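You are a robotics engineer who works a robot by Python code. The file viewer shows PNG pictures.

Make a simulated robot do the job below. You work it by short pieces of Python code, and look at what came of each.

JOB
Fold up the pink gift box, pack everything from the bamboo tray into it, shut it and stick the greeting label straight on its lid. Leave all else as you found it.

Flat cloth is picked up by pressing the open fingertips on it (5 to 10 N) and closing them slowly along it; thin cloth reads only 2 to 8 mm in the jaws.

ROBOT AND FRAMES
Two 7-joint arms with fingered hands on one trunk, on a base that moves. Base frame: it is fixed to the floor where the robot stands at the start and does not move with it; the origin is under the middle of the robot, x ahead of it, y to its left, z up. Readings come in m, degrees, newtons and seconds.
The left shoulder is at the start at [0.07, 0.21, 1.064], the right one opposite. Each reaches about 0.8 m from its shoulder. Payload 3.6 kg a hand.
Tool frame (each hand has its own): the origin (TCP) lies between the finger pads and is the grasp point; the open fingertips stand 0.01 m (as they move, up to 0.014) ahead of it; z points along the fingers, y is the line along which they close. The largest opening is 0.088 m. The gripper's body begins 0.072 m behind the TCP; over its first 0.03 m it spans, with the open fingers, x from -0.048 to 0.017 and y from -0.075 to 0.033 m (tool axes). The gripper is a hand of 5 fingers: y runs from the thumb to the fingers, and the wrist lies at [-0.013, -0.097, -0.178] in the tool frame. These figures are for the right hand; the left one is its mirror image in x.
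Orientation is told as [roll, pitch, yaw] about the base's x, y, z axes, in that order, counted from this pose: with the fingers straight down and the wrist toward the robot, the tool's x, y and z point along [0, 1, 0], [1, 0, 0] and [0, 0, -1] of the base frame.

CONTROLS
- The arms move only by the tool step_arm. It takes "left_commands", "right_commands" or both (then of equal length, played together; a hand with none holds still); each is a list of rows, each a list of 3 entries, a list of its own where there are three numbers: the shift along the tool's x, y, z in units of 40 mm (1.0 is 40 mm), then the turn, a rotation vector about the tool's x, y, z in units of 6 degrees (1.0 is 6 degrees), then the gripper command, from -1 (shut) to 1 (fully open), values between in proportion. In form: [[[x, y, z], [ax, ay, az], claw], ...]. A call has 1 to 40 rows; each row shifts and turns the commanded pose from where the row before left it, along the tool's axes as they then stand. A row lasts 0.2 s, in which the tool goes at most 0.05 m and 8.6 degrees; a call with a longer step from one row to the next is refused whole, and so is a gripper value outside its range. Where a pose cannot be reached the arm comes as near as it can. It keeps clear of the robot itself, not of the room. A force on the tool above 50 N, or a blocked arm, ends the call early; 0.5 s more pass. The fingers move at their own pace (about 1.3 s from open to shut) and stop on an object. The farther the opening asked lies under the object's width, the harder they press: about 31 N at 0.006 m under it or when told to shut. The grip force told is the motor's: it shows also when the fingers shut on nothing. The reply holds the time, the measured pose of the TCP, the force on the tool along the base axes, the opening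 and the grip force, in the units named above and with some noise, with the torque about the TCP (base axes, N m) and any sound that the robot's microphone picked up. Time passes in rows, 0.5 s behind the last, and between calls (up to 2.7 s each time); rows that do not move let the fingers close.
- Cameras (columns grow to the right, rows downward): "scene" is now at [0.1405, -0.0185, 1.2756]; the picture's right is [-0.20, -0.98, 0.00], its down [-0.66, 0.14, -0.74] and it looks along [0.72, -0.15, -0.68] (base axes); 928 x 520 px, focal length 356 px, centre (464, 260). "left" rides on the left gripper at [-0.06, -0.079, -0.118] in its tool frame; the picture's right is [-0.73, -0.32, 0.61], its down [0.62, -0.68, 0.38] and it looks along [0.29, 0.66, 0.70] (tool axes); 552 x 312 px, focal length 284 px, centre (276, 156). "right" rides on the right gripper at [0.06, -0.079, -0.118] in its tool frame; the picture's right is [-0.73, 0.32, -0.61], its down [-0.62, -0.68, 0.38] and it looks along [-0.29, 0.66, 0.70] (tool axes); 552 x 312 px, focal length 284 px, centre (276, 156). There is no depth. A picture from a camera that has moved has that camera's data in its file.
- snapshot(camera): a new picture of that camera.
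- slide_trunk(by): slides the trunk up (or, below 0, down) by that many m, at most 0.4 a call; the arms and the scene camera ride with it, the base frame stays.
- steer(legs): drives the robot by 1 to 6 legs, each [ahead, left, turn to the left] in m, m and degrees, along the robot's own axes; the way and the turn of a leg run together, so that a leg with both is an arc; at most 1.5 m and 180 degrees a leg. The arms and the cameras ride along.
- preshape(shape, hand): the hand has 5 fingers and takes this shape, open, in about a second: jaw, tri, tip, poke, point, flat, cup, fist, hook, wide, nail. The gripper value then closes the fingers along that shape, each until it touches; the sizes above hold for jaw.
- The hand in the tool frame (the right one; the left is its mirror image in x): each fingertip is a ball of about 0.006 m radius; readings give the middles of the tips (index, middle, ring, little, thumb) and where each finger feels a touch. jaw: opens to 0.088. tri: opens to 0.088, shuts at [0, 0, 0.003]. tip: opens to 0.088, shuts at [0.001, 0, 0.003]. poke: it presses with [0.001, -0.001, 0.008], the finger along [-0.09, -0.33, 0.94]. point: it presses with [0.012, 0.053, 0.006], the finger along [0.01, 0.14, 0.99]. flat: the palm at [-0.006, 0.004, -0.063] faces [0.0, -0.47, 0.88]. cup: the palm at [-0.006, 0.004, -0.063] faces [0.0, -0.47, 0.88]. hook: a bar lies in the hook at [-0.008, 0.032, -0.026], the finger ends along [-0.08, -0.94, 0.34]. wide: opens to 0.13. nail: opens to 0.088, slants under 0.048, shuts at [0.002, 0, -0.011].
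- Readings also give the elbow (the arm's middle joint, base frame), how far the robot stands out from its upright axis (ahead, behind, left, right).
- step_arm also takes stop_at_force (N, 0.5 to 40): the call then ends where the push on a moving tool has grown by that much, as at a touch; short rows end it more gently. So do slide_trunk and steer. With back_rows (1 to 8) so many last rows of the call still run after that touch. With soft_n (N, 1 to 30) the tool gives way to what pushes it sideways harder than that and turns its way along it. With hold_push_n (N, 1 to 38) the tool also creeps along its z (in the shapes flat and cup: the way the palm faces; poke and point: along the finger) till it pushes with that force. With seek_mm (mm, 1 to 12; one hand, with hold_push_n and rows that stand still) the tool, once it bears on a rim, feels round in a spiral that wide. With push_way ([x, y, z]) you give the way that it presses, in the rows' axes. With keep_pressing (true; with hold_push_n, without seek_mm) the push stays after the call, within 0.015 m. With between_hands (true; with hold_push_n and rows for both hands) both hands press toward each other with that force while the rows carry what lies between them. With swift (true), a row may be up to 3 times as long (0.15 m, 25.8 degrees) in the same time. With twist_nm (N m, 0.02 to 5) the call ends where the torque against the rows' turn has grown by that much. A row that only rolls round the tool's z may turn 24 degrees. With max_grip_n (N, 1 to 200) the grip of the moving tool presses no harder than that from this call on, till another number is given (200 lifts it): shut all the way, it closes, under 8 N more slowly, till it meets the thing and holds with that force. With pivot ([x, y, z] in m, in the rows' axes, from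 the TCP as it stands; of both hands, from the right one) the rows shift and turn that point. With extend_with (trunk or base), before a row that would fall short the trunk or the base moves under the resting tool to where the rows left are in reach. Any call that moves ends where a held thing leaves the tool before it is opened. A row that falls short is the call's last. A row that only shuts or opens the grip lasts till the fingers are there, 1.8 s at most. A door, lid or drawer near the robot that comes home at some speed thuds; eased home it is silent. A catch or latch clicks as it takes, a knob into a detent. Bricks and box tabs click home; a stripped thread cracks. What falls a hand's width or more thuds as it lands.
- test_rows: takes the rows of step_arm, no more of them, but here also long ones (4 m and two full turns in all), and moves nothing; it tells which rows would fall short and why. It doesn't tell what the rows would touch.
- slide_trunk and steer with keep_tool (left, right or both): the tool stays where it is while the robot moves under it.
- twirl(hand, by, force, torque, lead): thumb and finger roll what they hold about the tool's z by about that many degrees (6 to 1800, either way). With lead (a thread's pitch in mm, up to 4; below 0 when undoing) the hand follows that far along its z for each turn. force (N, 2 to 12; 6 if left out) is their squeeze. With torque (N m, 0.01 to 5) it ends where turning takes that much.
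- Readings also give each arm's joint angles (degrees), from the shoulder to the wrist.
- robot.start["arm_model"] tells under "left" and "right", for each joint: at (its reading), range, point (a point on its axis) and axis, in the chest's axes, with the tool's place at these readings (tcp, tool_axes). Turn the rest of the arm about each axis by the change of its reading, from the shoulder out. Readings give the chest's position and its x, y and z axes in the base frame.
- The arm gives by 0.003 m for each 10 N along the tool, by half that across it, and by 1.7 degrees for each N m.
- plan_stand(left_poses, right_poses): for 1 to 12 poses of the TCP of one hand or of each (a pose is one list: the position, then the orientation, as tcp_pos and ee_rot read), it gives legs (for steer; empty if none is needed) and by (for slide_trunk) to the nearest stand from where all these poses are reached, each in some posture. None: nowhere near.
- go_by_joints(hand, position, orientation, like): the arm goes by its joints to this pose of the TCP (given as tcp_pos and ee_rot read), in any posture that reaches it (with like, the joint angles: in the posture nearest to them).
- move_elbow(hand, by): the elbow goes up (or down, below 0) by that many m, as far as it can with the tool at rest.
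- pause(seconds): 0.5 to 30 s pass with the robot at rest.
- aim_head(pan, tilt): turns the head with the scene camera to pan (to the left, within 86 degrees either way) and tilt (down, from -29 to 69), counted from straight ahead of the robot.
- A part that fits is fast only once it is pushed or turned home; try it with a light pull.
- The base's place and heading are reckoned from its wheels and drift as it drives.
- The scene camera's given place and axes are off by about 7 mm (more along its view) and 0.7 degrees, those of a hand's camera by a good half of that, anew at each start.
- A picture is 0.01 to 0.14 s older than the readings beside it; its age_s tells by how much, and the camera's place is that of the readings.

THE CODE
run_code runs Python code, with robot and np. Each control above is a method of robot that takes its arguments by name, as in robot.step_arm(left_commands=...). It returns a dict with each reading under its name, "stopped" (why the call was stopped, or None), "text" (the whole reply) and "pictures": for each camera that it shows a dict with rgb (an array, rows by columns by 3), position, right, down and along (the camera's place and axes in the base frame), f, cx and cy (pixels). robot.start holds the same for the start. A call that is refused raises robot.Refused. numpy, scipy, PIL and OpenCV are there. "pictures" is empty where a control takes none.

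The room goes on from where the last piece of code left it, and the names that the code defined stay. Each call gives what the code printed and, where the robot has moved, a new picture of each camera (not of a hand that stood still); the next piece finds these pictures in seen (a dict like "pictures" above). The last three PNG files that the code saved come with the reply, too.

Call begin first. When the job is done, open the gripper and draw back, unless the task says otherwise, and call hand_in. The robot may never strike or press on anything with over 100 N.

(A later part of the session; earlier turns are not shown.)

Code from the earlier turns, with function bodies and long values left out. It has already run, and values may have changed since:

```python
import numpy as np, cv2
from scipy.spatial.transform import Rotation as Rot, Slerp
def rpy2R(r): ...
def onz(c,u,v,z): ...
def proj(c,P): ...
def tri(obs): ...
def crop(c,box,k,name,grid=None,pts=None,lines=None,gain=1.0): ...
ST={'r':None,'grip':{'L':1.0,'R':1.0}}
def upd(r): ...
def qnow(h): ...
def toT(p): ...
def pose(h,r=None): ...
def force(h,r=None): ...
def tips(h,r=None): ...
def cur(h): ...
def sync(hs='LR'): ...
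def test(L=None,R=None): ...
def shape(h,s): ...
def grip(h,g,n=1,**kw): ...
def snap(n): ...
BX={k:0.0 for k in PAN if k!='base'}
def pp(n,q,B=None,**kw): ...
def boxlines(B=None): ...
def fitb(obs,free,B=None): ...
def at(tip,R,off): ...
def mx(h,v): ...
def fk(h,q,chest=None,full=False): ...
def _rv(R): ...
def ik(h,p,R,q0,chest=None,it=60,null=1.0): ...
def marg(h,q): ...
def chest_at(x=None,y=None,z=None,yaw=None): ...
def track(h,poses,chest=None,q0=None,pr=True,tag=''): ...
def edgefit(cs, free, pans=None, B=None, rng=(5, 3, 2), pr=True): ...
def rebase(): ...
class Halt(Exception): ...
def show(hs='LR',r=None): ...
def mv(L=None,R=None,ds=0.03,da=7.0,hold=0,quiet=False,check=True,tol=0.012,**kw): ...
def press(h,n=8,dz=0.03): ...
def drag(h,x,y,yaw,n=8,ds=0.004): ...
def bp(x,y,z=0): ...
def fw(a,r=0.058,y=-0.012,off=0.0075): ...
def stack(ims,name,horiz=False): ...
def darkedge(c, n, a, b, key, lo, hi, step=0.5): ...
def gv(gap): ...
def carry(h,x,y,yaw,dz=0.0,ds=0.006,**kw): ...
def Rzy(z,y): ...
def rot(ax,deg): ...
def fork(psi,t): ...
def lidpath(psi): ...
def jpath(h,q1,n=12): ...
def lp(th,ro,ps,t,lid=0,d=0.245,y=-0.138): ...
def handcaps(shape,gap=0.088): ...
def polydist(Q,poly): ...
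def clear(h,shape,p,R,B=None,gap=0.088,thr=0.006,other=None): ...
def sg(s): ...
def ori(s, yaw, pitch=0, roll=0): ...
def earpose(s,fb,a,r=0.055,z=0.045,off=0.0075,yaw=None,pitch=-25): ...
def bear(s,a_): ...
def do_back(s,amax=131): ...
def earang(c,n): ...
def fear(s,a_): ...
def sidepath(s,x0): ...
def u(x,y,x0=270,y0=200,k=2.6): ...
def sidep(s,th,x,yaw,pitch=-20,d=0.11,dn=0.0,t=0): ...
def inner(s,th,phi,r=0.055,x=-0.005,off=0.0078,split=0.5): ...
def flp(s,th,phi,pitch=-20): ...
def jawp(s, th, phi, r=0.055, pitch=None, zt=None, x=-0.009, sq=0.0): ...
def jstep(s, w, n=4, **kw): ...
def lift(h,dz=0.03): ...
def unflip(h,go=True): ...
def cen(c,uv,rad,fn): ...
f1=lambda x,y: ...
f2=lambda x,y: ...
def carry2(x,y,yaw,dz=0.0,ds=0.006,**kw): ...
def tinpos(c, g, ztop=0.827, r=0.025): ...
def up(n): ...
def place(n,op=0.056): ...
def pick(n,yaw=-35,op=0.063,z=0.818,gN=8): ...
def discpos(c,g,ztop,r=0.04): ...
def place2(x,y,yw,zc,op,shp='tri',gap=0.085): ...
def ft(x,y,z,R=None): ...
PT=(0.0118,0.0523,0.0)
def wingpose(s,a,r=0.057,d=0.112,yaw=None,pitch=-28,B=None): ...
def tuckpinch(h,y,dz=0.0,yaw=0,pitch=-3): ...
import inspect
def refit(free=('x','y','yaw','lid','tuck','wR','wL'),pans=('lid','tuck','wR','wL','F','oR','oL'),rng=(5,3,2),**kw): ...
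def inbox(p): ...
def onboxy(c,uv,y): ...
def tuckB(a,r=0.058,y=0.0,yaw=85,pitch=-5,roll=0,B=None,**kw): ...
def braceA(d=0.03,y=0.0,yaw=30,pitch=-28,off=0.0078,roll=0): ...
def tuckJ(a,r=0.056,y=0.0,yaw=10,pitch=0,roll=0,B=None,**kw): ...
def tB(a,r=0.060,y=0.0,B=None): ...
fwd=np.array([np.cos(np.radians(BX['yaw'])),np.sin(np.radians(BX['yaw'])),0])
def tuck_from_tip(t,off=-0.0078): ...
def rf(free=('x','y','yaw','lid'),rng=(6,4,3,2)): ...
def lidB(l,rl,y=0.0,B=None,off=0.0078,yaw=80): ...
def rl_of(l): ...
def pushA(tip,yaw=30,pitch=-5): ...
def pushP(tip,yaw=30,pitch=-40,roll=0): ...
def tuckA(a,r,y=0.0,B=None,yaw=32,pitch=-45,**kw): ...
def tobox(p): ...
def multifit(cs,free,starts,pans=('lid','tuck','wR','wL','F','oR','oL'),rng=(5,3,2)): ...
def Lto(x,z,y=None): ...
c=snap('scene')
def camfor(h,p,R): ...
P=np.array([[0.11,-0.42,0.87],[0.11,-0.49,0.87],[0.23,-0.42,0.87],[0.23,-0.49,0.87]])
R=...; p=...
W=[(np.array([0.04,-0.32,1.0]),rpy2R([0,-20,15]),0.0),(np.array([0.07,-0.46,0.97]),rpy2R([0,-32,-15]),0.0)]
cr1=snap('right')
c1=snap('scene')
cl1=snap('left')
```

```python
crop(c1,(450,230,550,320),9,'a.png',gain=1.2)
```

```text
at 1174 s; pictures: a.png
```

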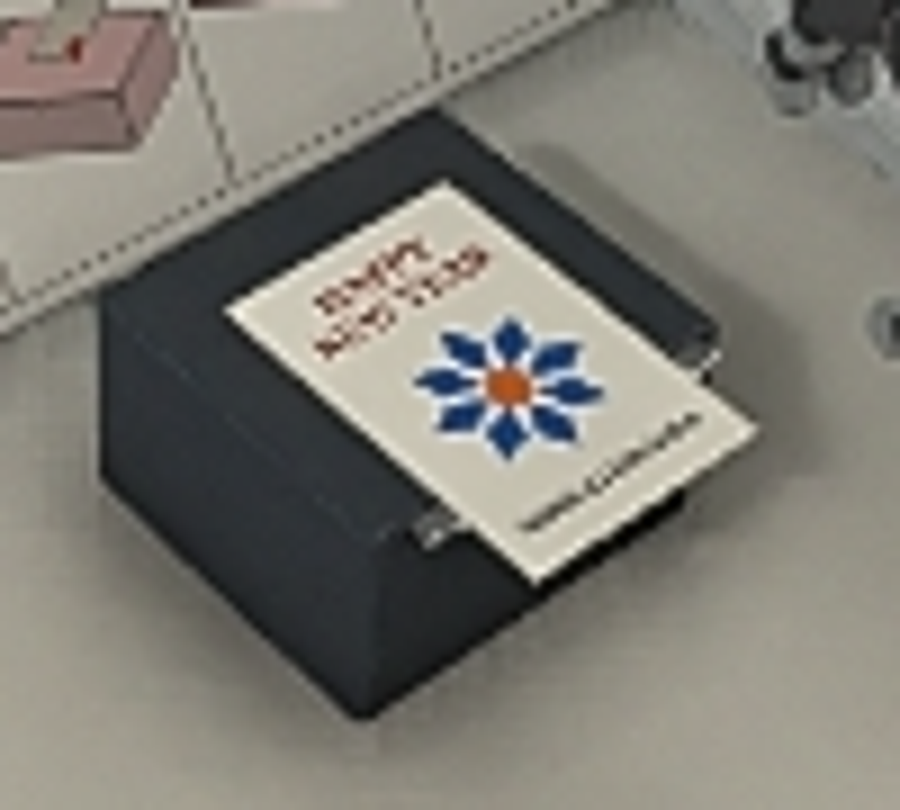

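```python
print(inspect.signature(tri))
pts={'TL':((328,280),(222,307)),'TR':((616,415),(443,180)),'BR':((616,793),(760,430)),'BL':((146,684),(536,587)),
     'barL':((108,548),(428,548)),'barR':((661,710),(720,360)),'dispFL':((75,485),(380,538)),'dispBR':((668,398),(438,107)),'dispBL':((258,190),(100,292))}
def tri2(obs):
    A=np.zeros((3,3)); b=np.zeros(3); rs=[]
    for c,u_,v_ in obs:
        d=c['along']+(u_-c['cx'])/c['f']*c['right']+(v_-c['cy'])/c['f']*c['down']; d/=np.linalg.norm(d)
        M=np.eye(3)-np.outer(d,d); A+=M; b+=M@c['position']; rs.append((M,c['position']))
    p=np.linalg.solve(A,b); return p,[round(float(np.linalg.norm(M@(p-o))*1000),1) for M,o in rs]
LB={}
for k,(a,b) in pts.items():
    p,e=tri2([(cr1,a[0]/3.5,60+a[1]/3.5),(c1,450+b[0]/9,230+b[1]/9)]); LB[k]=p; print(k,np.round(p,4),e)
print('w',np.linalg.norm(LB['TL']-LB['TR']),np.linalg.norm(LB['BL']-LB['BR']),'l',np.linalg.norm(LB['TL']-LB['BL']),np.linalg.norm(LB['TR']-LB['BR']))
print('left cam BR',tri2([(cr1,616/3.5,60+793/3.5),(cl1,380+572/8,62/8)]))
for z in (0.86,0.865,0.87,0.875):
    Q={k:onz(cr1,pts[k][0][0]/3.5,60+pts[k][0][1]/3.5,z) for k in ('TL','TR','BR','BL')}
    print(z,{k:np.round(v[:2],4).tolist() for k,v in Q.items()},round(np.linalg.norm(Q['BL']-Q['BR']),4),round(np.linalg.norm(Q['TL']-Q['TR']),4),round(np.linalg.norm(Q['TL']-Q['BL']),4),round(np.linalg.norm(Q['TR']-Q['BR']),4))
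```

```text
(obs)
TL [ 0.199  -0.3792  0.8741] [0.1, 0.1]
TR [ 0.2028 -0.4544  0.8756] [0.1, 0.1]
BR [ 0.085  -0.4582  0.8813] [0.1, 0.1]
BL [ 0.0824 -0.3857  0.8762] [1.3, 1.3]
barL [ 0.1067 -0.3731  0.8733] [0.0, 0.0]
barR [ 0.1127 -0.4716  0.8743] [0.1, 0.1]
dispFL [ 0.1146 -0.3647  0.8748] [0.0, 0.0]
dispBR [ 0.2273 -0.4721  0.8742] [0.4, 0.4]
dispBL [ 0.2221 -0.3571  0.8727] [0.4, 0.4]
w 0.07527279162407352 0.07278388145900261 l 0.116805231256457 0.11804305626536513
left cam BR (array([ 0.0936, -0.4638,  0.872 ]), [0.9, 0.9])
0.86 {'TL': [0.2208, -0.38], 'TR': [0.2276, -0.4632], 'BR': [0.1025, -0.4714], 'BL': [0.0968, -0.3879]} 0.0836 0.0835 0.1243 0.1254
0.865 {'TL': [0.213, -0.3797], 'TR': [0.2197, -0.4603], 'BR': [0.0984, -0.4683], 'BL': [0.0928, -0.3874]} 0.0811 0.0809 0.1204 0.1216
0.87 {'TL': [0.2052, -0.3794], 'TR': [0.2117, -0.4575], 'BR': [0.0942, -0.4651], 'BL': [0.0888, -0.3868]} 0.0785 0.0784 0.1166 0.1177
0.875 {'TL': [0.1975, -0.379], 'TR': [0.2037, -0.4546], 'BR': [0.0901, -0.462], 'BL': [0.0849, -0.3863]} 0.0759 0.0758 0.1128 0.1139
at 1174 s; pictures: none, as the robot has not moved
```

```python
BX.update(B=90,lid=90,tuck=88,wL=89,wR=89,x=0.082,y=0.0085,yaw=-7.7)
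LC=np.array([0.0885,-0.4247,0.873]); LY=3.7
ux=np.array([np.cos(np.radians(LY)),np.sin(np.radians(LY)),0])
pk=(LC+ux*0.008,rpy2R([0,-63,LY]))
pl_=(bp(-0.049,-0.02,0.125),rpy2R([0,-63,BX['yaw']]))
pl2=(bp(-0.049,-0.02,0.097),rpy2R([0,-55,BX['yaw']]))
for pit in (-63,-55,-45,-35):
    for z in (0.096,0.104,0.112):
        print(pit,z,clear('R','tri',bp(-0.049,-0.02,z),rpy2R([0,pit,BX['yaw']]),gap=0.002,thr=0.006))
lp_=at(bp(0.045,-0.02,0.087),ori('L',75,0,0),mx('L',PT))
for cx,cy,cz in ((-0.38,0.01,1.25),(-0.45,0.01,1.2),(-0.45,0.05,1.1),(-0.52,0.05,1.1),(-0.5,0.1,1.2),(-0.42,0.1,1.2)):
    ch=chest_at(cx,cy,cz); print('--',cx,cy,cz)
    track('R',[(pk[0]-ux*0.05,pk[1]),pk,(pk[0]-ux*0.1+[0,0,0.05],pk[1]),(np.array([0.0,-0.2,0.94]),pk[1]),pl_,pl2,(pl2[0]-0.05*fwd,pl2[1])],ch,q0=qnow('R'))
    track('L',[lp_],ch,q0=qnow('L'))
```

```text
-63 0.096 thumb/F:1 thumb/lid:3 thumb/tuck:3
-63 0.104 
-63 0.112 
-55 0.096 thumb/lid:3
-55 0.104 
-55 0.112 
-45 0.096 thumb/lid:3
-45 0.104 
-45 0.112 
-35 0.096 thumb/lid:4
-35 0.104 
-35 0.112 
-- -0.38 0.01 1.25
 R score 0 ['2/j7', '1/j7', '2/j6', '21/j4', '21/j6', '24/j6', '21/j6'] q0 [  2  70 -63  83 -99 -70 170] elb [-0.29 -0.48  1.12] [-0.39 -0.22  0.95]
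 L score 26 ['26/j3'] q0 [  87   25 -121   83  124  -27  -50] elb [-0.03  0.33  1.22] [-0.03  0.33  1.22]
-- -0.45 0.01 1.2
 R score 1 ['3/j7', '1/j7', '6/j7', '14/j6', '20/j6', '22/j6', '21/j6'] q0 [ 35  74 -91  86 -88 -65 169] elb [-0.32 -0.49  1.11] [-0.4  -0.21  0.89]
 L score 31 ['31/j5'] q0 [  87   20 -113   65  133  -42  -60] elb [-0.09  0.3   1.18] [-0.09  0.3   1.18]
-- -0.45 0.05 1.1
 R score -5 ['1/j7!4mm', '1/j7!5mm', '1/j7!6mm', '3/j4', '18/j4', '18/j4', '13/j4'] q0 [  60   89 -105   98  -87  -56  171] elb [-0.36 -0.47  1.08] [-0.4  -0.18  0.79]
 L score 30 ['30/j5'] q0 [  99   17 -113   68  134  -47  -50] elb [-0.08  0.32  1.14] [-0.08  0.32  1.14]
-- -0.52 0.05 1.1
 R score -11 ['1/j7!8mm', '1/j7!12mm', '1/j7!7mm', '15/j4', '19/j6', '18/j6', '20/j6'] q0 [ 31  79 -65  88 -90 -43 171] elb [-0.4  -0.46  1.03] [-0.4  -0.18  0.8 ]
 L score 15 ['15/j6'] q0 [  90    0 -105   25  138  -66  -67] elb [-0.15  0.23  1.09] [-0.15  0.23  1.09]
-- -0.5 0.1 1.2
 R score -49 ['1/j7!43mm', '1/j7!50mm', '1/j7!42mm', '23/j6!11mm', '22/j6', '23/j6', '21/j6'] q0 [ 24  71 -68  73 -92 -52 171] elb [-0.37 -0.39  1.09] [-0.41 -0.21  0.91]
 L score 6 ['9/j4!3mm'] q0 [ 77 -12 -97  11 129 -61 -73] elb [-0.15  0.22  1.13] [-0.15  0.22  1.13]
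-- -0.42 0.1 1.2
 R score -37 ['1/j7!36mm', '1/j7!38mm', '1/j7!34mm', '8/j6!8mm', '22/j6', '24/j6', '20/j4'] q0 [ 16  79 -72  83 -90 -65 171] elb [-0.32 -0.41  1.12] [-0.41 -0.21  0.91]
 L score 31 ['31/j3'] q0 [  89   10 -116   67  129  -35  -47] elb [-0.05  0.34  1.18] [-0.05  0.34  1.18]
at 1174 s; pictures: none, as the robot has not moved
```

```python
seq=[(pk[0]-ux*0.05,pk[1]),pk,(pk[0]-ux*0.1+[0,0,0.05],pk[1]),(np.array([0.0,-0.2,0.94]),pk[1]),pl_,pl2,(pl2[0]-0.05*fwd,pl2[1])]
for cx,cy,cz in ((-0.38,0.01,1.25),(-0.38,0.01,1.15),(-0.45,0.01,1.2),(-0.45,0.01,1.1),(-0.42,0.03,1.15)):
    ch=chest_at(cx,cy,cz); print('--',cx,cy,cz)
    track('R',seq,ch,q0=np.array([20,60,-70,85,90,60,-10.]))
    track('R',seq,ch)
print(robot.start['arm_model']['right']['range'])
```

```text
-- -0.38 0.01 1.25
 R score 10 ['17/j6', '25/j6', '10/j6', '21/j4', '26/j6', '26/j2', '26/j6'] q0 [-12  67 -43  83  73  64  -8] elb [-0.32 -0.47  1.11] [-0.41 -0.2   0.96]
 R score 8 ['39/j1', '44/j6', '24/j1', '21/j4', '8/j2', '11/j2', '18/j2'] q0 [-27  36   8  83  16  39  22] elb [-0.4  -0.38  1.02] [-0.45 -0.16  0.98]
-- -0.38 0.01 1.15
 R score -0 ['11/j6', '20/j6', '5/j6', '1/j4', '22/j6', '22/j4', '19/j4'] q0 [ 10  89 -70 105  91  70 -15] elb [-0.3  -0.51  1.12] [-0.39 -0.21  0.85]
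 R score 0 ['7/j7', '7/j7', '6/j7', '1/j4', '22/j6', '22/j4', '19/j4'] q0 [  56   89 -118  105  -88  -71  165] elb [-0.29 -0.51  1.12] [-0.39 -0.21  0.85]
-- -0.45 0.01 1.2
 R score 15 ['20/j6', '28/j6', '15/j6', '18/j4', '21/j6', '22/j6', '21/j6'] q0 [ 18  73 -69  86  87  61 -11] elb [-0.34 -0.49  1.09] [-0.4  -0.21  0.89]
 R score 18 ['36/j2', '37/j2', '38/j2', '18/j4', '18/j2', '19/j2', '21/j2'] q0 [ -6  13  34  86 -58  40  75] elb [-0.39 -0.28  0.9 ] [-0.44 -0.17  0.9 ]
-- -0.45 0.01 1.1
 R score 1 ['26/j6', '35/j6', '19/j6', '1/j4', '21/j6', '19/j6', '18/j4'] q0 [ 20  88 -65 104  96  55 -16] elb [-0.36 -0.51  1.07] [-0.39 -0.18  0.79]
 R score 1 ['8/j7', '8/j7', '8/j7', '1/j4', '21/j6', '20/j6', '18/j4'] q0 [  72   88 -118  104  -83  -57  164] elb [-0.35 -0.51  1.08] [-0.39 -0.18  0.79]
-- -0.42 0.03 1.15
 R score 6 ['18/j6', '27/j6', '11/j6', '6/j4', '22/j6', '22/j6', '19/j4'] q0 [ 15  85 -69  97  90  63 -11] elb [-0.33 -0.48  1.1 ] [-0.4  -0.2   0.85]
 R score 5 ['37/j1', '50/j1', '21/j1', '6/j4', '16/j2', '19/j2', '19/j4'] q0 [-29  44  16  97  23  25  25] elb [-0.43 -0.4   0.95] [-0.45 -0.15  0.86]
[[-66.0, 170.0], [-23.0, 147.0], [-147.0, 147.0], [2.0, 144.0], [-164.0, 164.0], [-81.0, 81.0], [-172.0, 172.0]]
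at 1174 s; pictures: none, as the robot has not moved
```

```python
sync()
pl,Rl=pose('L')
Lw=[(pl+[0,0.06,0.05],Rl),(np.array([0.03,0.22,0.99]),ori('L',60,-20))]
Rw=[(np.array([0.05,-0.33,1.0]),rpy2R([0,-20,15])),(np.array([0.06,-0.22,1.02]),rpy2R([0,-15,45]))]
print(test(L=Lw,R=Rw)['text'][:60])
mv(L=Lw,R=Rw,ds=0.025)
cp=toT(np.array(ST['r']['chest position'])) ; print(cp)
upd(robot.steer(legs=[[-0.45-cp[0],0.015-cp[1],0]])); sync()
upd(robot.slide_trunk(by=1.2-cp[2])); sync()
upd(robot.aim_head(pan=-15,tilt=42))
print(toT(np.array(ST['r']['chest position'])),ST['r']['robot x, y, heading'],ST['r']['stands out'])
show('L');show('R')
p,R=pose('R')
path=[(p,R),(np.array([0.0,-0.24,0.97]),rpy2R([0,-40,42])),(np.array([0.0,-0.27,0.96]),rpy2R([0,-63,35])),(np.array([0.02,-0.34,0.94]),rpy2R([0,-63,18])),(pk[0]-ux*0.06+[0,0,0.03],pk[1])]
q=qnow('R')
for a,b in zip(path[:-1],path[1:]):
    for t in (0.5,1.0):
        pp_=a[0]*(1-t)+b[0]*t; RR=Slerp([0,1],Rot.from_matrix([a[1],b[1]]))(t).as_matrix()
        res=ik('R',pp_,RR,q); q=res[0] if isinstance(res,tuple) else res; print(np.round(q))
```

```text
every row is in reach
left fingertips at the last pose, as now bent (base frame): [[0.587, 0.251, 1.009], [0.556, 0.318, 1.034], [0.563, 0.329, 1.038], [0.571, 0.336, 1.041], [0.563, 0.274, 1.021]]
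right fingertips at the last pose, as now bent (base frame): [[0.729, -0.089, 1.024], [0.741, -0.097, 1.023], [0.753, -0.103, 1.026], [0.764, -0.11, 1.037], [0.707, -0.14, 1.009]]
every row is in reach
left fingertips at the last pose, as n
L p [0.0287 0.221  0.9913] rpy [  0.3 -20.1 -67.7] F [ 0.1  0.3 -0.4] gap 0.0 gf 0.0 q [ 17  77 -34 120 115 -38 -56] elb [-0.26  0.52  1.17]
R p [ 0.0587 -0.2174  1.02  ] rpy [  0.2 -15.   45. ] F [-0.2 -0.8  0.2] gap 0.0438 gf 0.1 q [ 70  84 -86 127  82 -27  -4] elb [-0.26 -0.5   1.23]
[-0.3811  0.0107  1.2481]
[-0.45    0.0155  1.2009] [0.1623, -0.0391, 16.8] [0.496, 0.267, 0.578, 0.579]
L p [-0.0396  0.2254  0.9423] rpy [  0.3 -19.8 -67.5] F [ 0.1  0.5 -0.1] gap 0.0 gf 0.2 q [ 17  77 -34 120 114 -38 -55] elb [-0.34  0.52  1.13]
R p [-0.0093 -0.2142  0.9718] rpy [  0.2 -14.9  45. ] F [ 0.5 -0.  -0.3] gap 0.0438 gf 0.0 q [ 68  84 -84 127  82 -27  -4] elb [-0.33 -0.5   1.18]
[ 63.  88. -86. 125. 109.  -8. -35.]
[-25.  71.   4. 121. 136. -15. -75.]
[-25.  50.  11. 116. 135. -25. -85.]
[-22.  33.  17. 110. 138. -37. -96.]
[-22.  30.  20. 108. 136. -34. -98.]
[ -21.   27.   22.  106.  135.  -30. -100.]
[ -18.   24.   25.  100.  134.  -30. -103.]
[ -13.   21.   29.   93.  134.  -30. -106.]
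at 1181 s; pictures: scene, right, left
```

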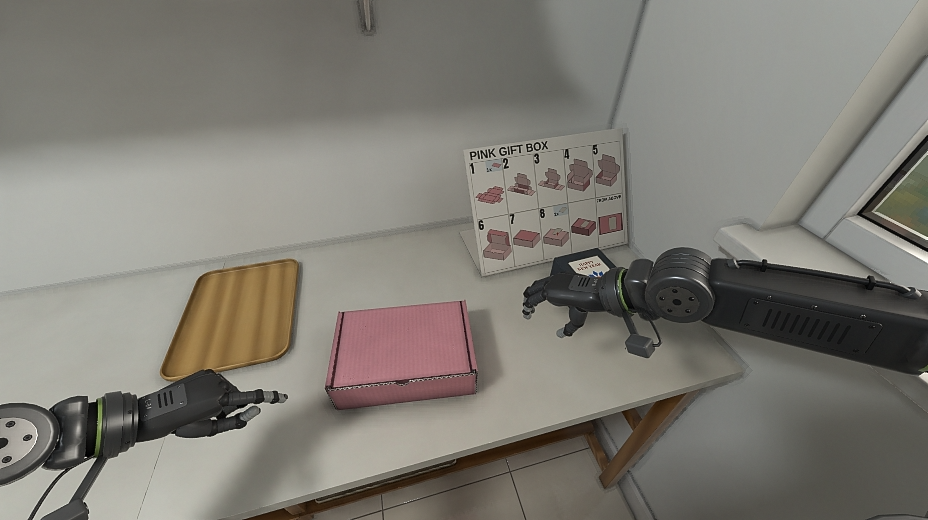

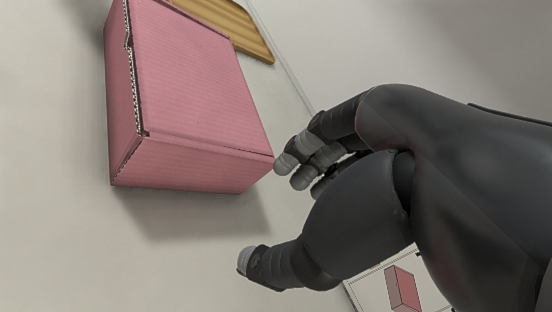

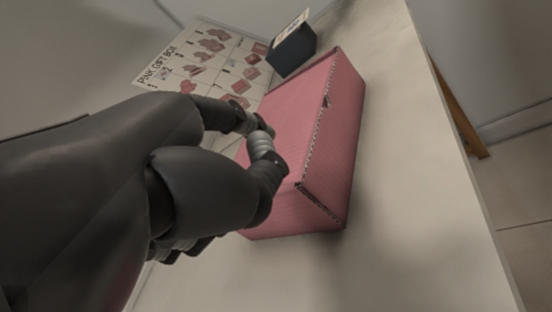

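```python
shape('R','tri'); sync()
g=gv(0.03)
W=[(np.array([0.0,-0.24,0.97]),rpy2R([0,-35,30]),g),(np.array([0.0,-0.28,0.96]),rpy2R([0,-55,20]),g),(np.array([0.02,-0.35,0.93]),rpy2R([0,-63,10]),g),(pk[0]-ux*0.05+[0,0,0.02],pk[1],g)]
print(test(R=W+[pk+(g,)])['text'][:300])
mv(R=W,ds=0.025)
print(ST['r']['stands out'],ST['r']['right_fingertips'])
cr2=snap('right'); c2=snap('scene'); cl2=snap('left')
crop(cr2,(100,40,400,280),3.5,'a.png',gain=1.2)
```

```text
every row is in reach
right fingertips at the last pose, as now bent (base frame): [[0.834, -0.285, 0.915], [0.841, -0.299, 0.916], [0.783, -0.336, 0.887], [0.782, -0.347, 0.888], [0.794, -0.309, 0.827]]
every row is in reach
right fingertips at the last pose, as now bent (base frame): [[0.834, -0.285, 0.915], [0.841, -0.299, 0.916], [0.783, -0.336, 0.887], [0.782, -0.347, 0.888], [0.794, -0.309, 0.827]]
R p [ 0.0471 -0.428   0.8931] rpy [  0.  -63.1   4. ] F [ 0.3  0.3 -0.5] gap 0.0286 gf 0.1 q [  47   78 -103   90  -86  -66  169] elb [-0.32 -0.49  1.13]
[0.52, 0.267, 0.578, 0.562] [[0.0075, 0.0207, 0.0024], [-0.0069, 0.02, 0.0038], [-0.0214, -0.0057, -0.0461], [-0.0295, -0.0074, -0.0524], [-0.0001, -0.0225, 0.0031]]
at 1186 s; pictures: scene, right, a.png
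```

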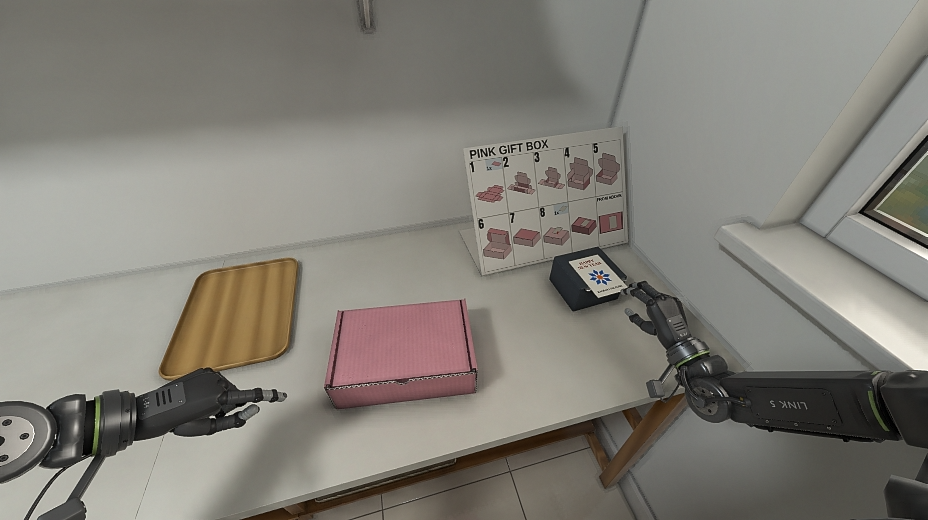

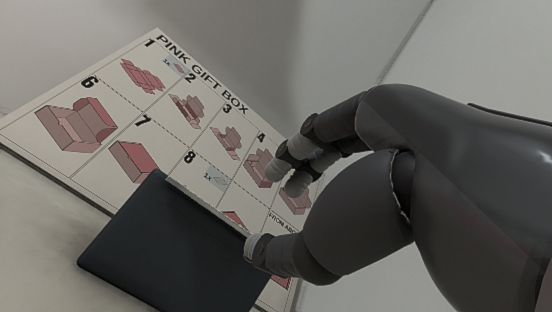

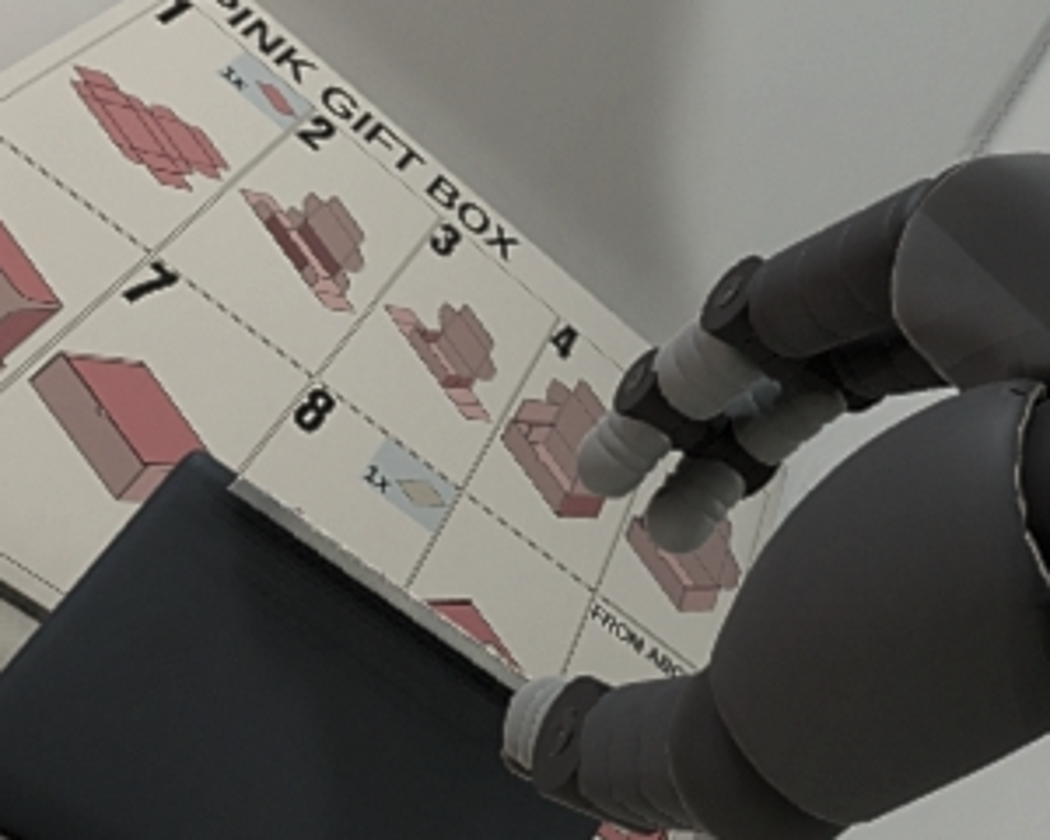

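```python
print(cr2['position'])
crop(c2,(545,240,645,320),9,'a.png',gain=1.2,pts=[LB[k] for k in ('TL','TR','BR','BL')])
crop(cr2,(150,160,260,250),9,'b.png',gain=1.6)
for z in (0.872,0.874,0.876):
    print(z,[np.round((np.array(proj(cr2,np.array([x,y,z])))-[150,160])*9).tolist() for x,y in ((0.086,-0.3865),(0.089,-0.425),(0.1975,-0.379))])
edgefit([c2,cl2],['x','y','yaw'],pans=['lid','F','oR','oL'],rng=(5,3,2))
```

```text
[-0.0921 -0.3765  0.8758]
0.872 [[301.0, 305.0], [753.0, 625.0], [208.0, 210.0]]
0.874 [[321.0, 280.0], [770.0, 601.0], [221.0, 195.0]]
0.876 [[340.0, 255.0], [787.0, 577.0], [233.0, 180.0]]
{'x': 0.0824, 'y': 0.0097, 'yaw': -7.7} n 229 med 0.39
at 1186 s; pictures: a.png, b.png
```

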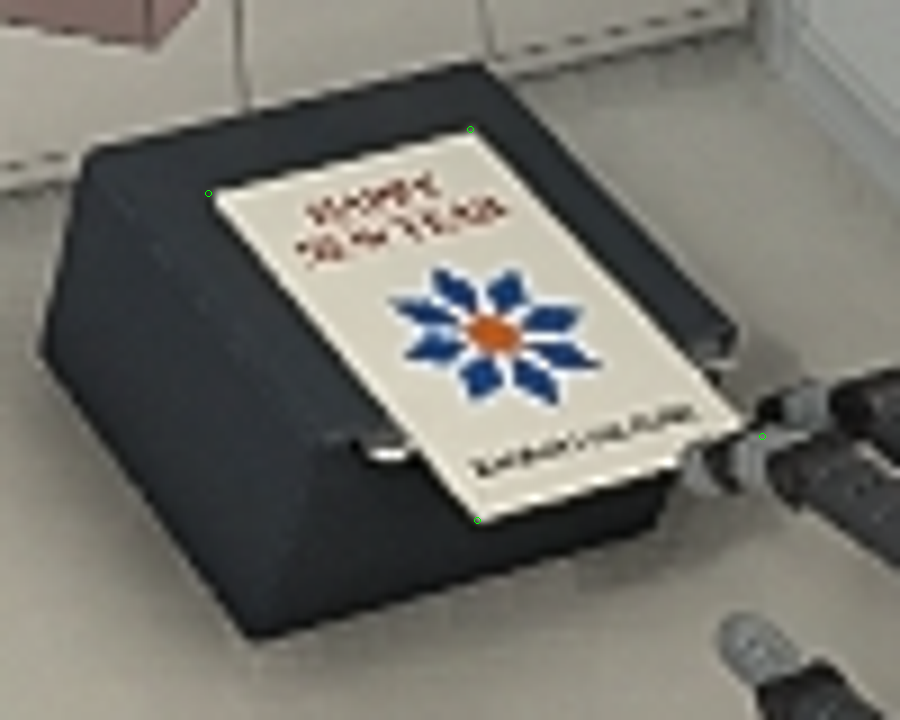

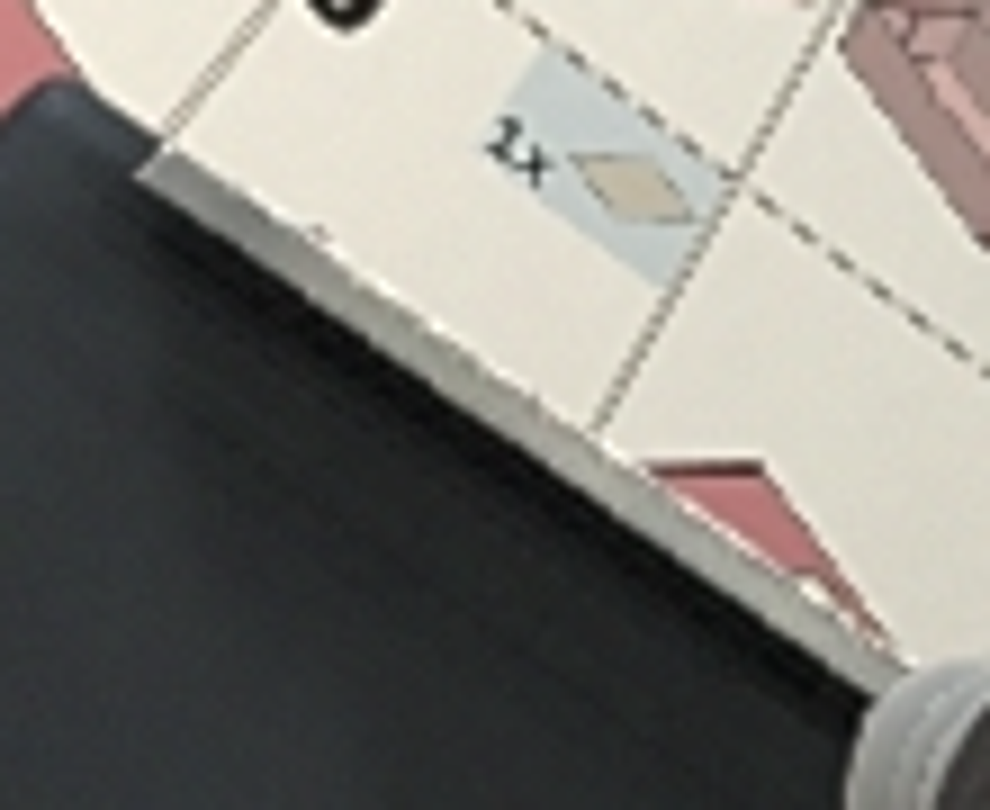

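```python
Q={k:onz(c2,545+u_/9,240+v_/9,0.8755) for k,(u_,v_) in dict(TL=(212,194),TR=(470,130),BL=(478,521),BR=(748,432)).items()}
print({k:np.round(v[:2],4).tolist() for k,v in Q.items()})
LC=np.array([0.0855,-0.4235,0.8755])
pk=(LC+ux*0.010+[0,0,0.0018],rpy2R([0,-63,LY]))
print(test(R=[pk])['text'][:40])
mv(R=[(pk[0]-ux*0.03,pk[1])],ds=0.01,quiet=True)
mv(R=[pk],ds=0.005,stop_at_force=2.5)
print(np.round(tips('R'),4))
cr3=snap('right'); c3=snap('scene')
crop(c3,(545,240,665,340),8,'a.png',gain=1.2)
crop(cr3,(150,110,350,290),5,'b.png',gain=1.5)
```

```text
{'TL': [0.1974, -0.379], 'TR': [0.2028, -0.4541], 'BL': [0.0828, -0.3861], 'BR': [0.0915, -0.4609]}
every row is in reach
right fingertips at the last pose, as now bent (base frame): [[0.822, -0.289, 0.894], [0.827, -0.303, 0.893], [0.78, -0.335, 0.892], [0.777, -0.346, 0.894], [0.806, -0.303, 0.856]]
every row is in reach
right fingertips a
R p [ 0.0963 -0.4215  0.8765] rpy [  0.  -63.    3.8] F [-0.2  0.3  0.3] gap 0.0286 gf 0.0 q [  48   69 -101   80  -85  -63  171] elb [-0.29 -0.47  1.1 ]
[[ 0.1073 -0.4132  0.8939]
 [ 0.1092 -0.4275  0.8926]
 [ 0.0542 -0.4458  0.8924]
 [ 0.0483 -0.4543  0.8937]
 [ 0.0889 -0.4221  0.855 ]]
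at 1189 s; pictures: scene, right, a.png, b.png
```

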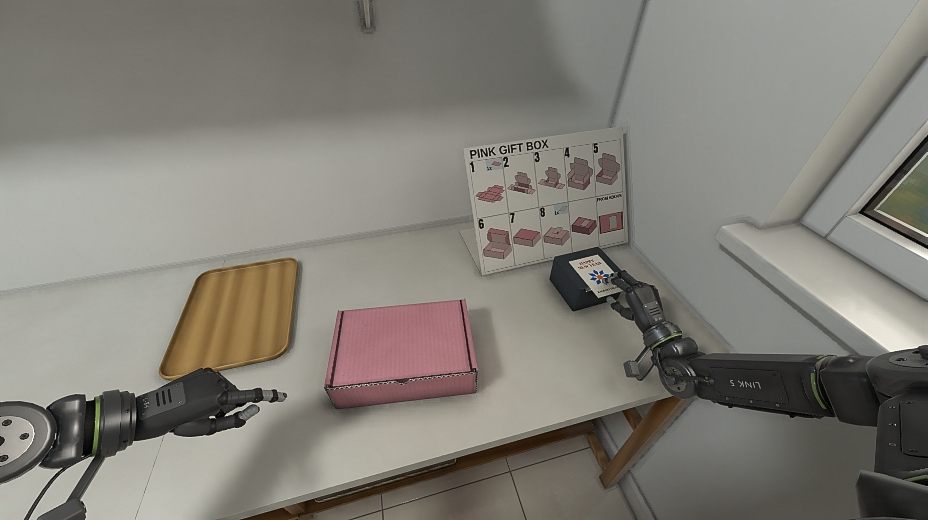

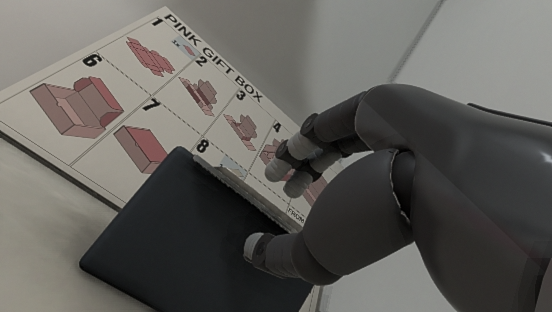

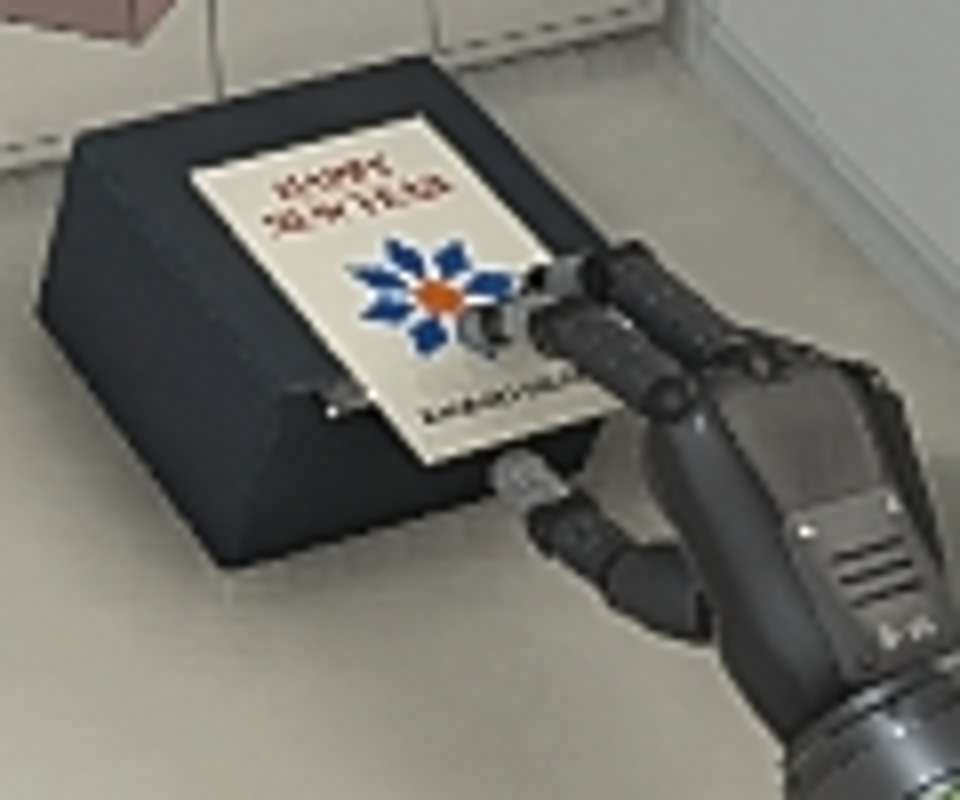

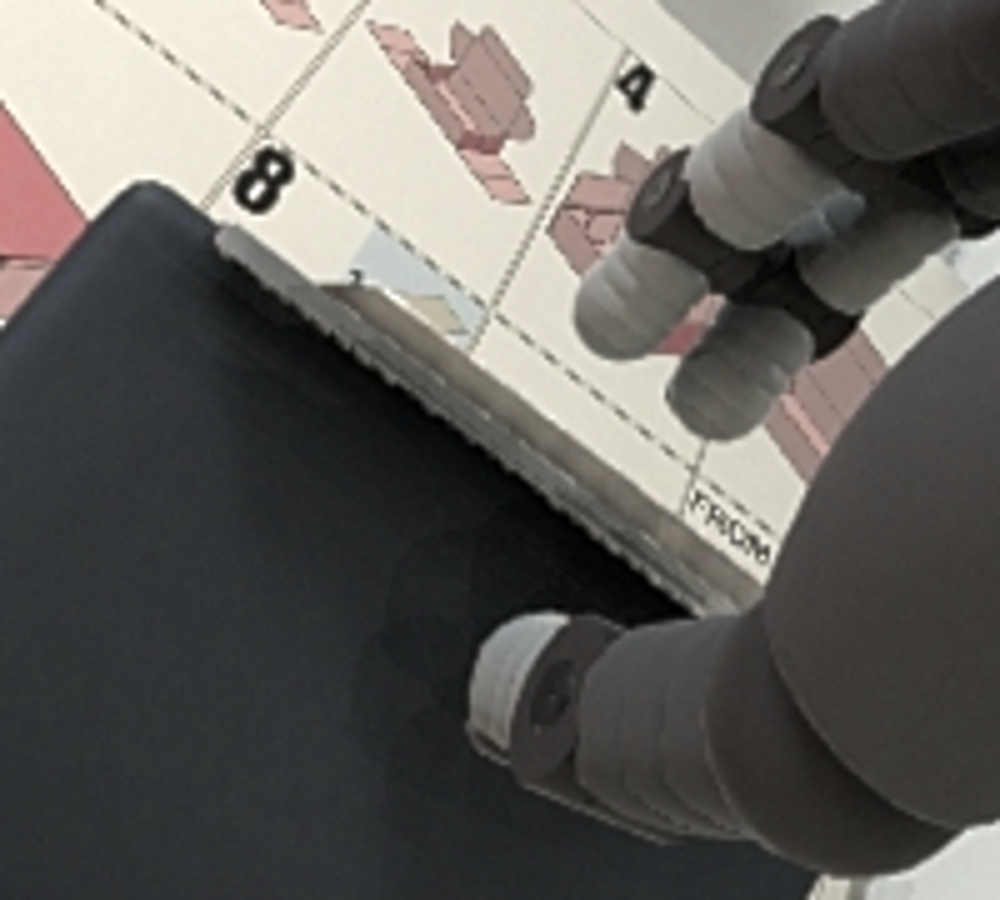

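```python
R63=pk[1]
path=[(pk[0]-ux*0.02+[0,0,0.004],R63),(pk[0]-ux*0.05+[0,0,0.04],R63),(np.array([0.04,-0.33,0.96]),rpy2R([0,-63,4])),(np.array([0.04,-0.2,0.96]),rpy2R([0,-63,0])),(bp(-0.047,-0.02,0.15),rpy2R([0,-63,-7.7])),(bp(-0.047,-0.02,0.096),rpy2R([0,-58,-7.7])),(bp(-0.11,-0.02,0.096),rpy2R([0,-58,-7.7]))]
print(test(R=path)['text'][:400])
grip('R',gv(0.012),2,max_grip_n=10)
cr3=snap('right'); crop(cr3,(150,110,350,290),5,'a.png',gain=1.5)
print(np.round(tips('R'),4))
```

```text
every row is in reach
right fingertips at the last pose, as now bent (base frame): [[0.583, 0.083, 0.913], [0.585, 0.068, 0.912], [0.532, 0.046, 0.916], [0.528, 0.036, 0.918], [0.562, 0.072, 0.877]]
every row is in reach
right fingertips at the last pose, as now bent (base frame): [[0.583, 0.083, 0.913], [0.585, 0.068, 0.912], [0.532, 0.046, 0.916], [0.528, 0.036, 0.918], [0.562, 0.072, 0.877]]
R p [ 0.0962 -0.4214  0.8769] rpy [  0.  -63.    3.8] Fm [0.  0.1 0. ] gap 0.0121 gf 0.1 q [  48   69 -101   80  -85  -63  171] elb [-0.29 -0.47  1.1 ]
[[ 0.1049 -0.4137  0.8856]
 [ 0.1052 -0.4295  0.8874]
 [ 0.0541 -0.4457  0.8928]
 [ 0.0482 -0.4542  0.8941]
 [ 0.0926 -0.4219  0.864 ]]
at 1191 s; pictures: scene, right, a.png
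```

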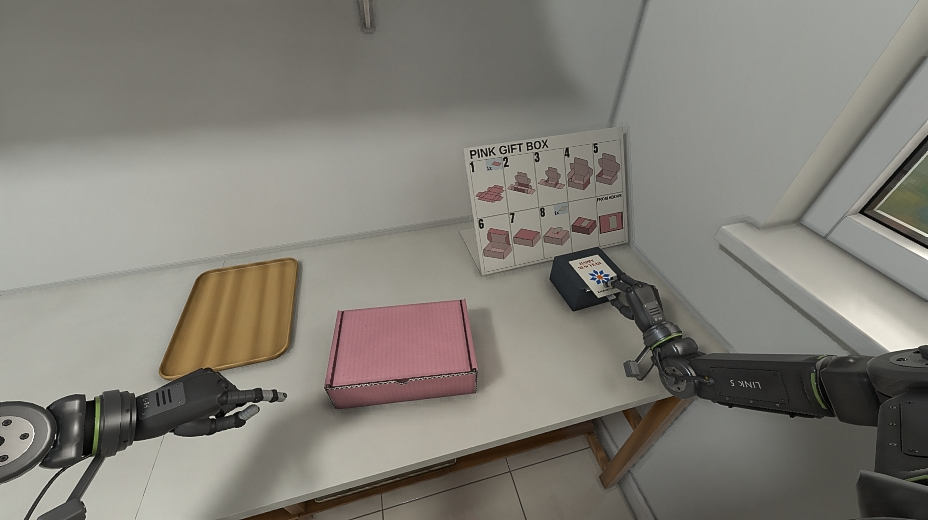

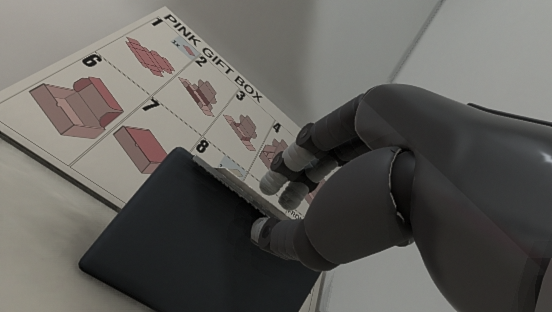

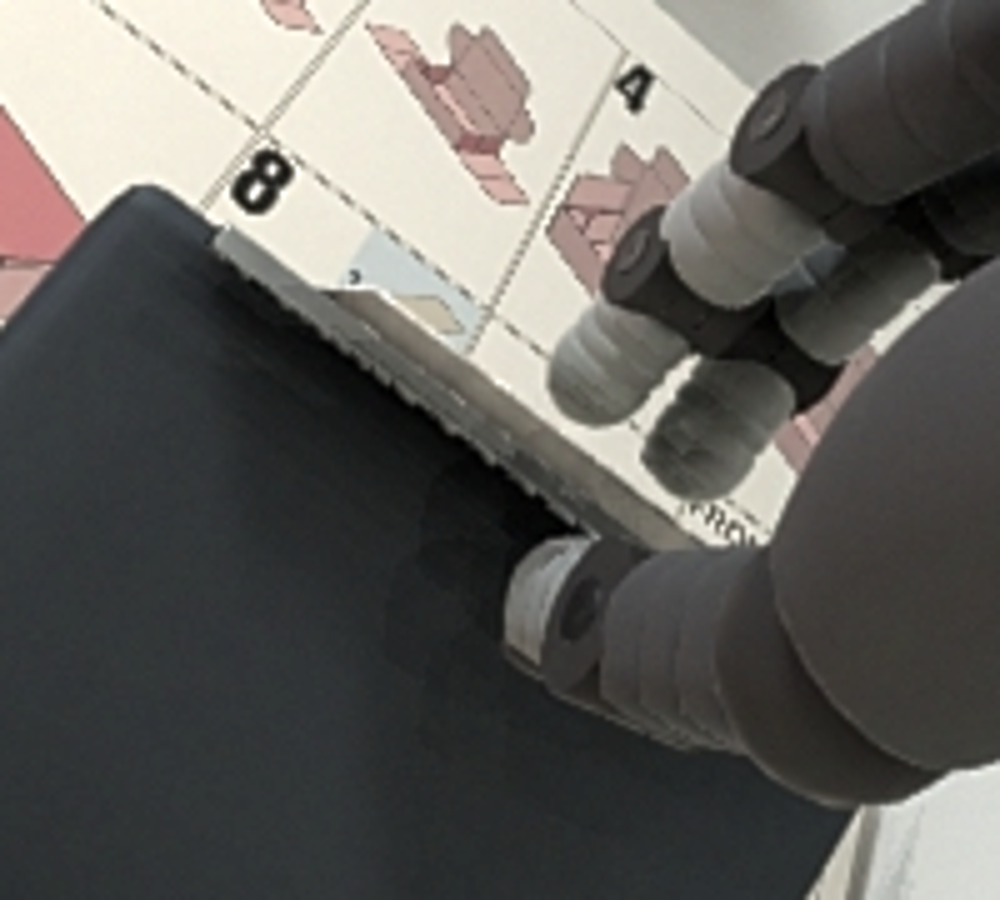

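```python
grip('R',-1,3,max_grip_n=10)
print(np.round(tips('R'),4))
cr3=snap('right'); c3=snap('scene')
crop(c3,(545,240,665,340),8,'a.png',gain=1.2)
crop(cr3,(150,110,350,290),5,'b.png',gain=1.5)
```

```text
R p [ 0.0967 -0.4233  0.8769] rpy [  0.1 -63.3   3.8] Fm [ 0.2 -0.3  1.2] gap 0.0 gf 10.2 q [  48   69 -101   79  -85  -63  171] elb [-0.28 -0.47  1.1 ]
  | right_touch: [[0.0079, 0.0009, 0.0046], [-0.0042, 0.0027, 0.0078], -, -, [0.0005, -0.0052, -0.0063]]
[[ 0.1007 -0.4155  0.8789]
 [ 0.1018 -0.4293  0.8798]
 [ 0.0498 -0.4479  0.8936]
 [ 0.0454 -0.4572  0.8964]
 [ 0.0966 -0.4234  0.8701]]
at 1192 s; pictures: scene, right, a.png, b.png
```

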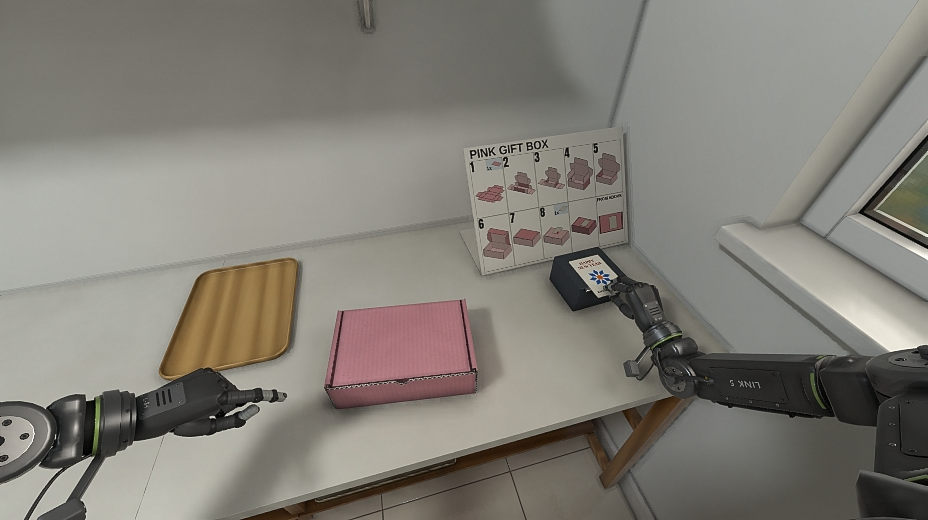

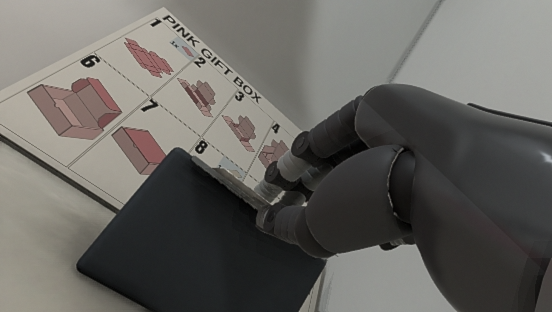

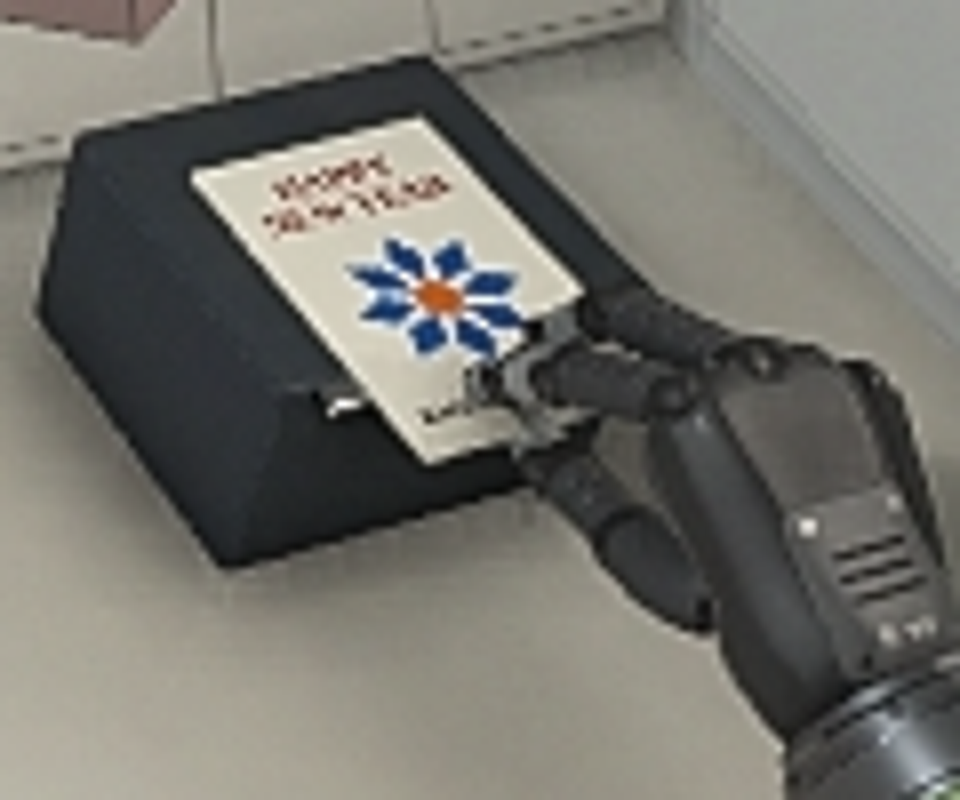

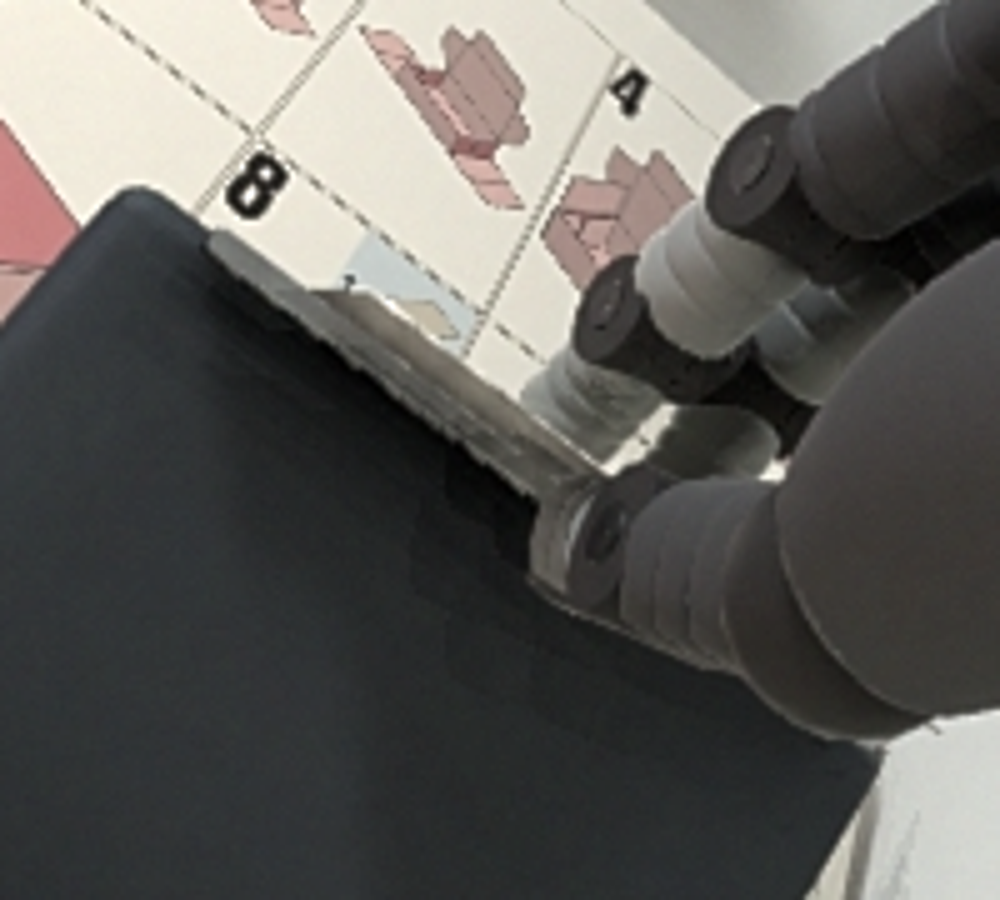

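```python
p0,R0=cur('R')[:2]
for k in range(1,5):
    try:
        mv(R=[(p0-ux*0.002*k+[0,0,0.001*k],R0)],ds=0.002,quiet=True)
    except Halt: print('halt',ST['r']['stopped'])
    f=force('R'); print(k,np.round(f,1),np.round(pose('R')[0],4),ST['r'].get('right_touch'),[l for l in ST['r']['text'].split('\n') if 'sound' in l])
    if np.linalg.norm(f)>6: break
cr3=snap('right'); c3=snap('scene')
crop(c3,(545,240,665,340),8,'a.png',gain=1.2)
crop(cr3,(150,110,350,290),5,'b.png',gain=1.5)
```

```text
err R [ 0.1  0.5 -0.8] mm 63.4 deg
1 [0.3 0.3 1.8] [ 0.0936 -0.4224  0.8775] [[0.008, 0.0011, 0.0051], [-0.0047, 0.0027, 0.0079], None, None, [0.0013, -0.0037, -0.004]] []
  err R [ 0.7 -0.8  0.6] mm 63.4 deg
2 [0.9 0.3 0.3] [ 0.0922 -0.4239  0.8799] [[0.0084, 0.0017, 0.0054], [-0.0051, 0.0023, 0.0083], None, None, [0.0005, -0.0037, -0.0054]] []
  err R [0.5 0.3 0. ] mm 63.4 deg
3 [ 0.1 -0.1  1.2] [ 0.09   -0.4229  0.8803] [[0.0082, 0.0005, 0.0046], [-0.0057, 0.0017, 0.0079], None, None, [-0.0003, -0.0036, -0.0051]] []
  err R [ 1.4  0.3 -0.4] mm 63.3 deg
4 [ 0.7 -0.1  0.6] [ 0.0889 -0.423   0.8809] [[0.0072, 0.0006, 0.0052], [-0.0051, 0.0015, 0.007], None, None, [0.0015, -0.0045, -0.0042]] []
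at 1195 s; pictures: scene, right, a.png, b.png
```

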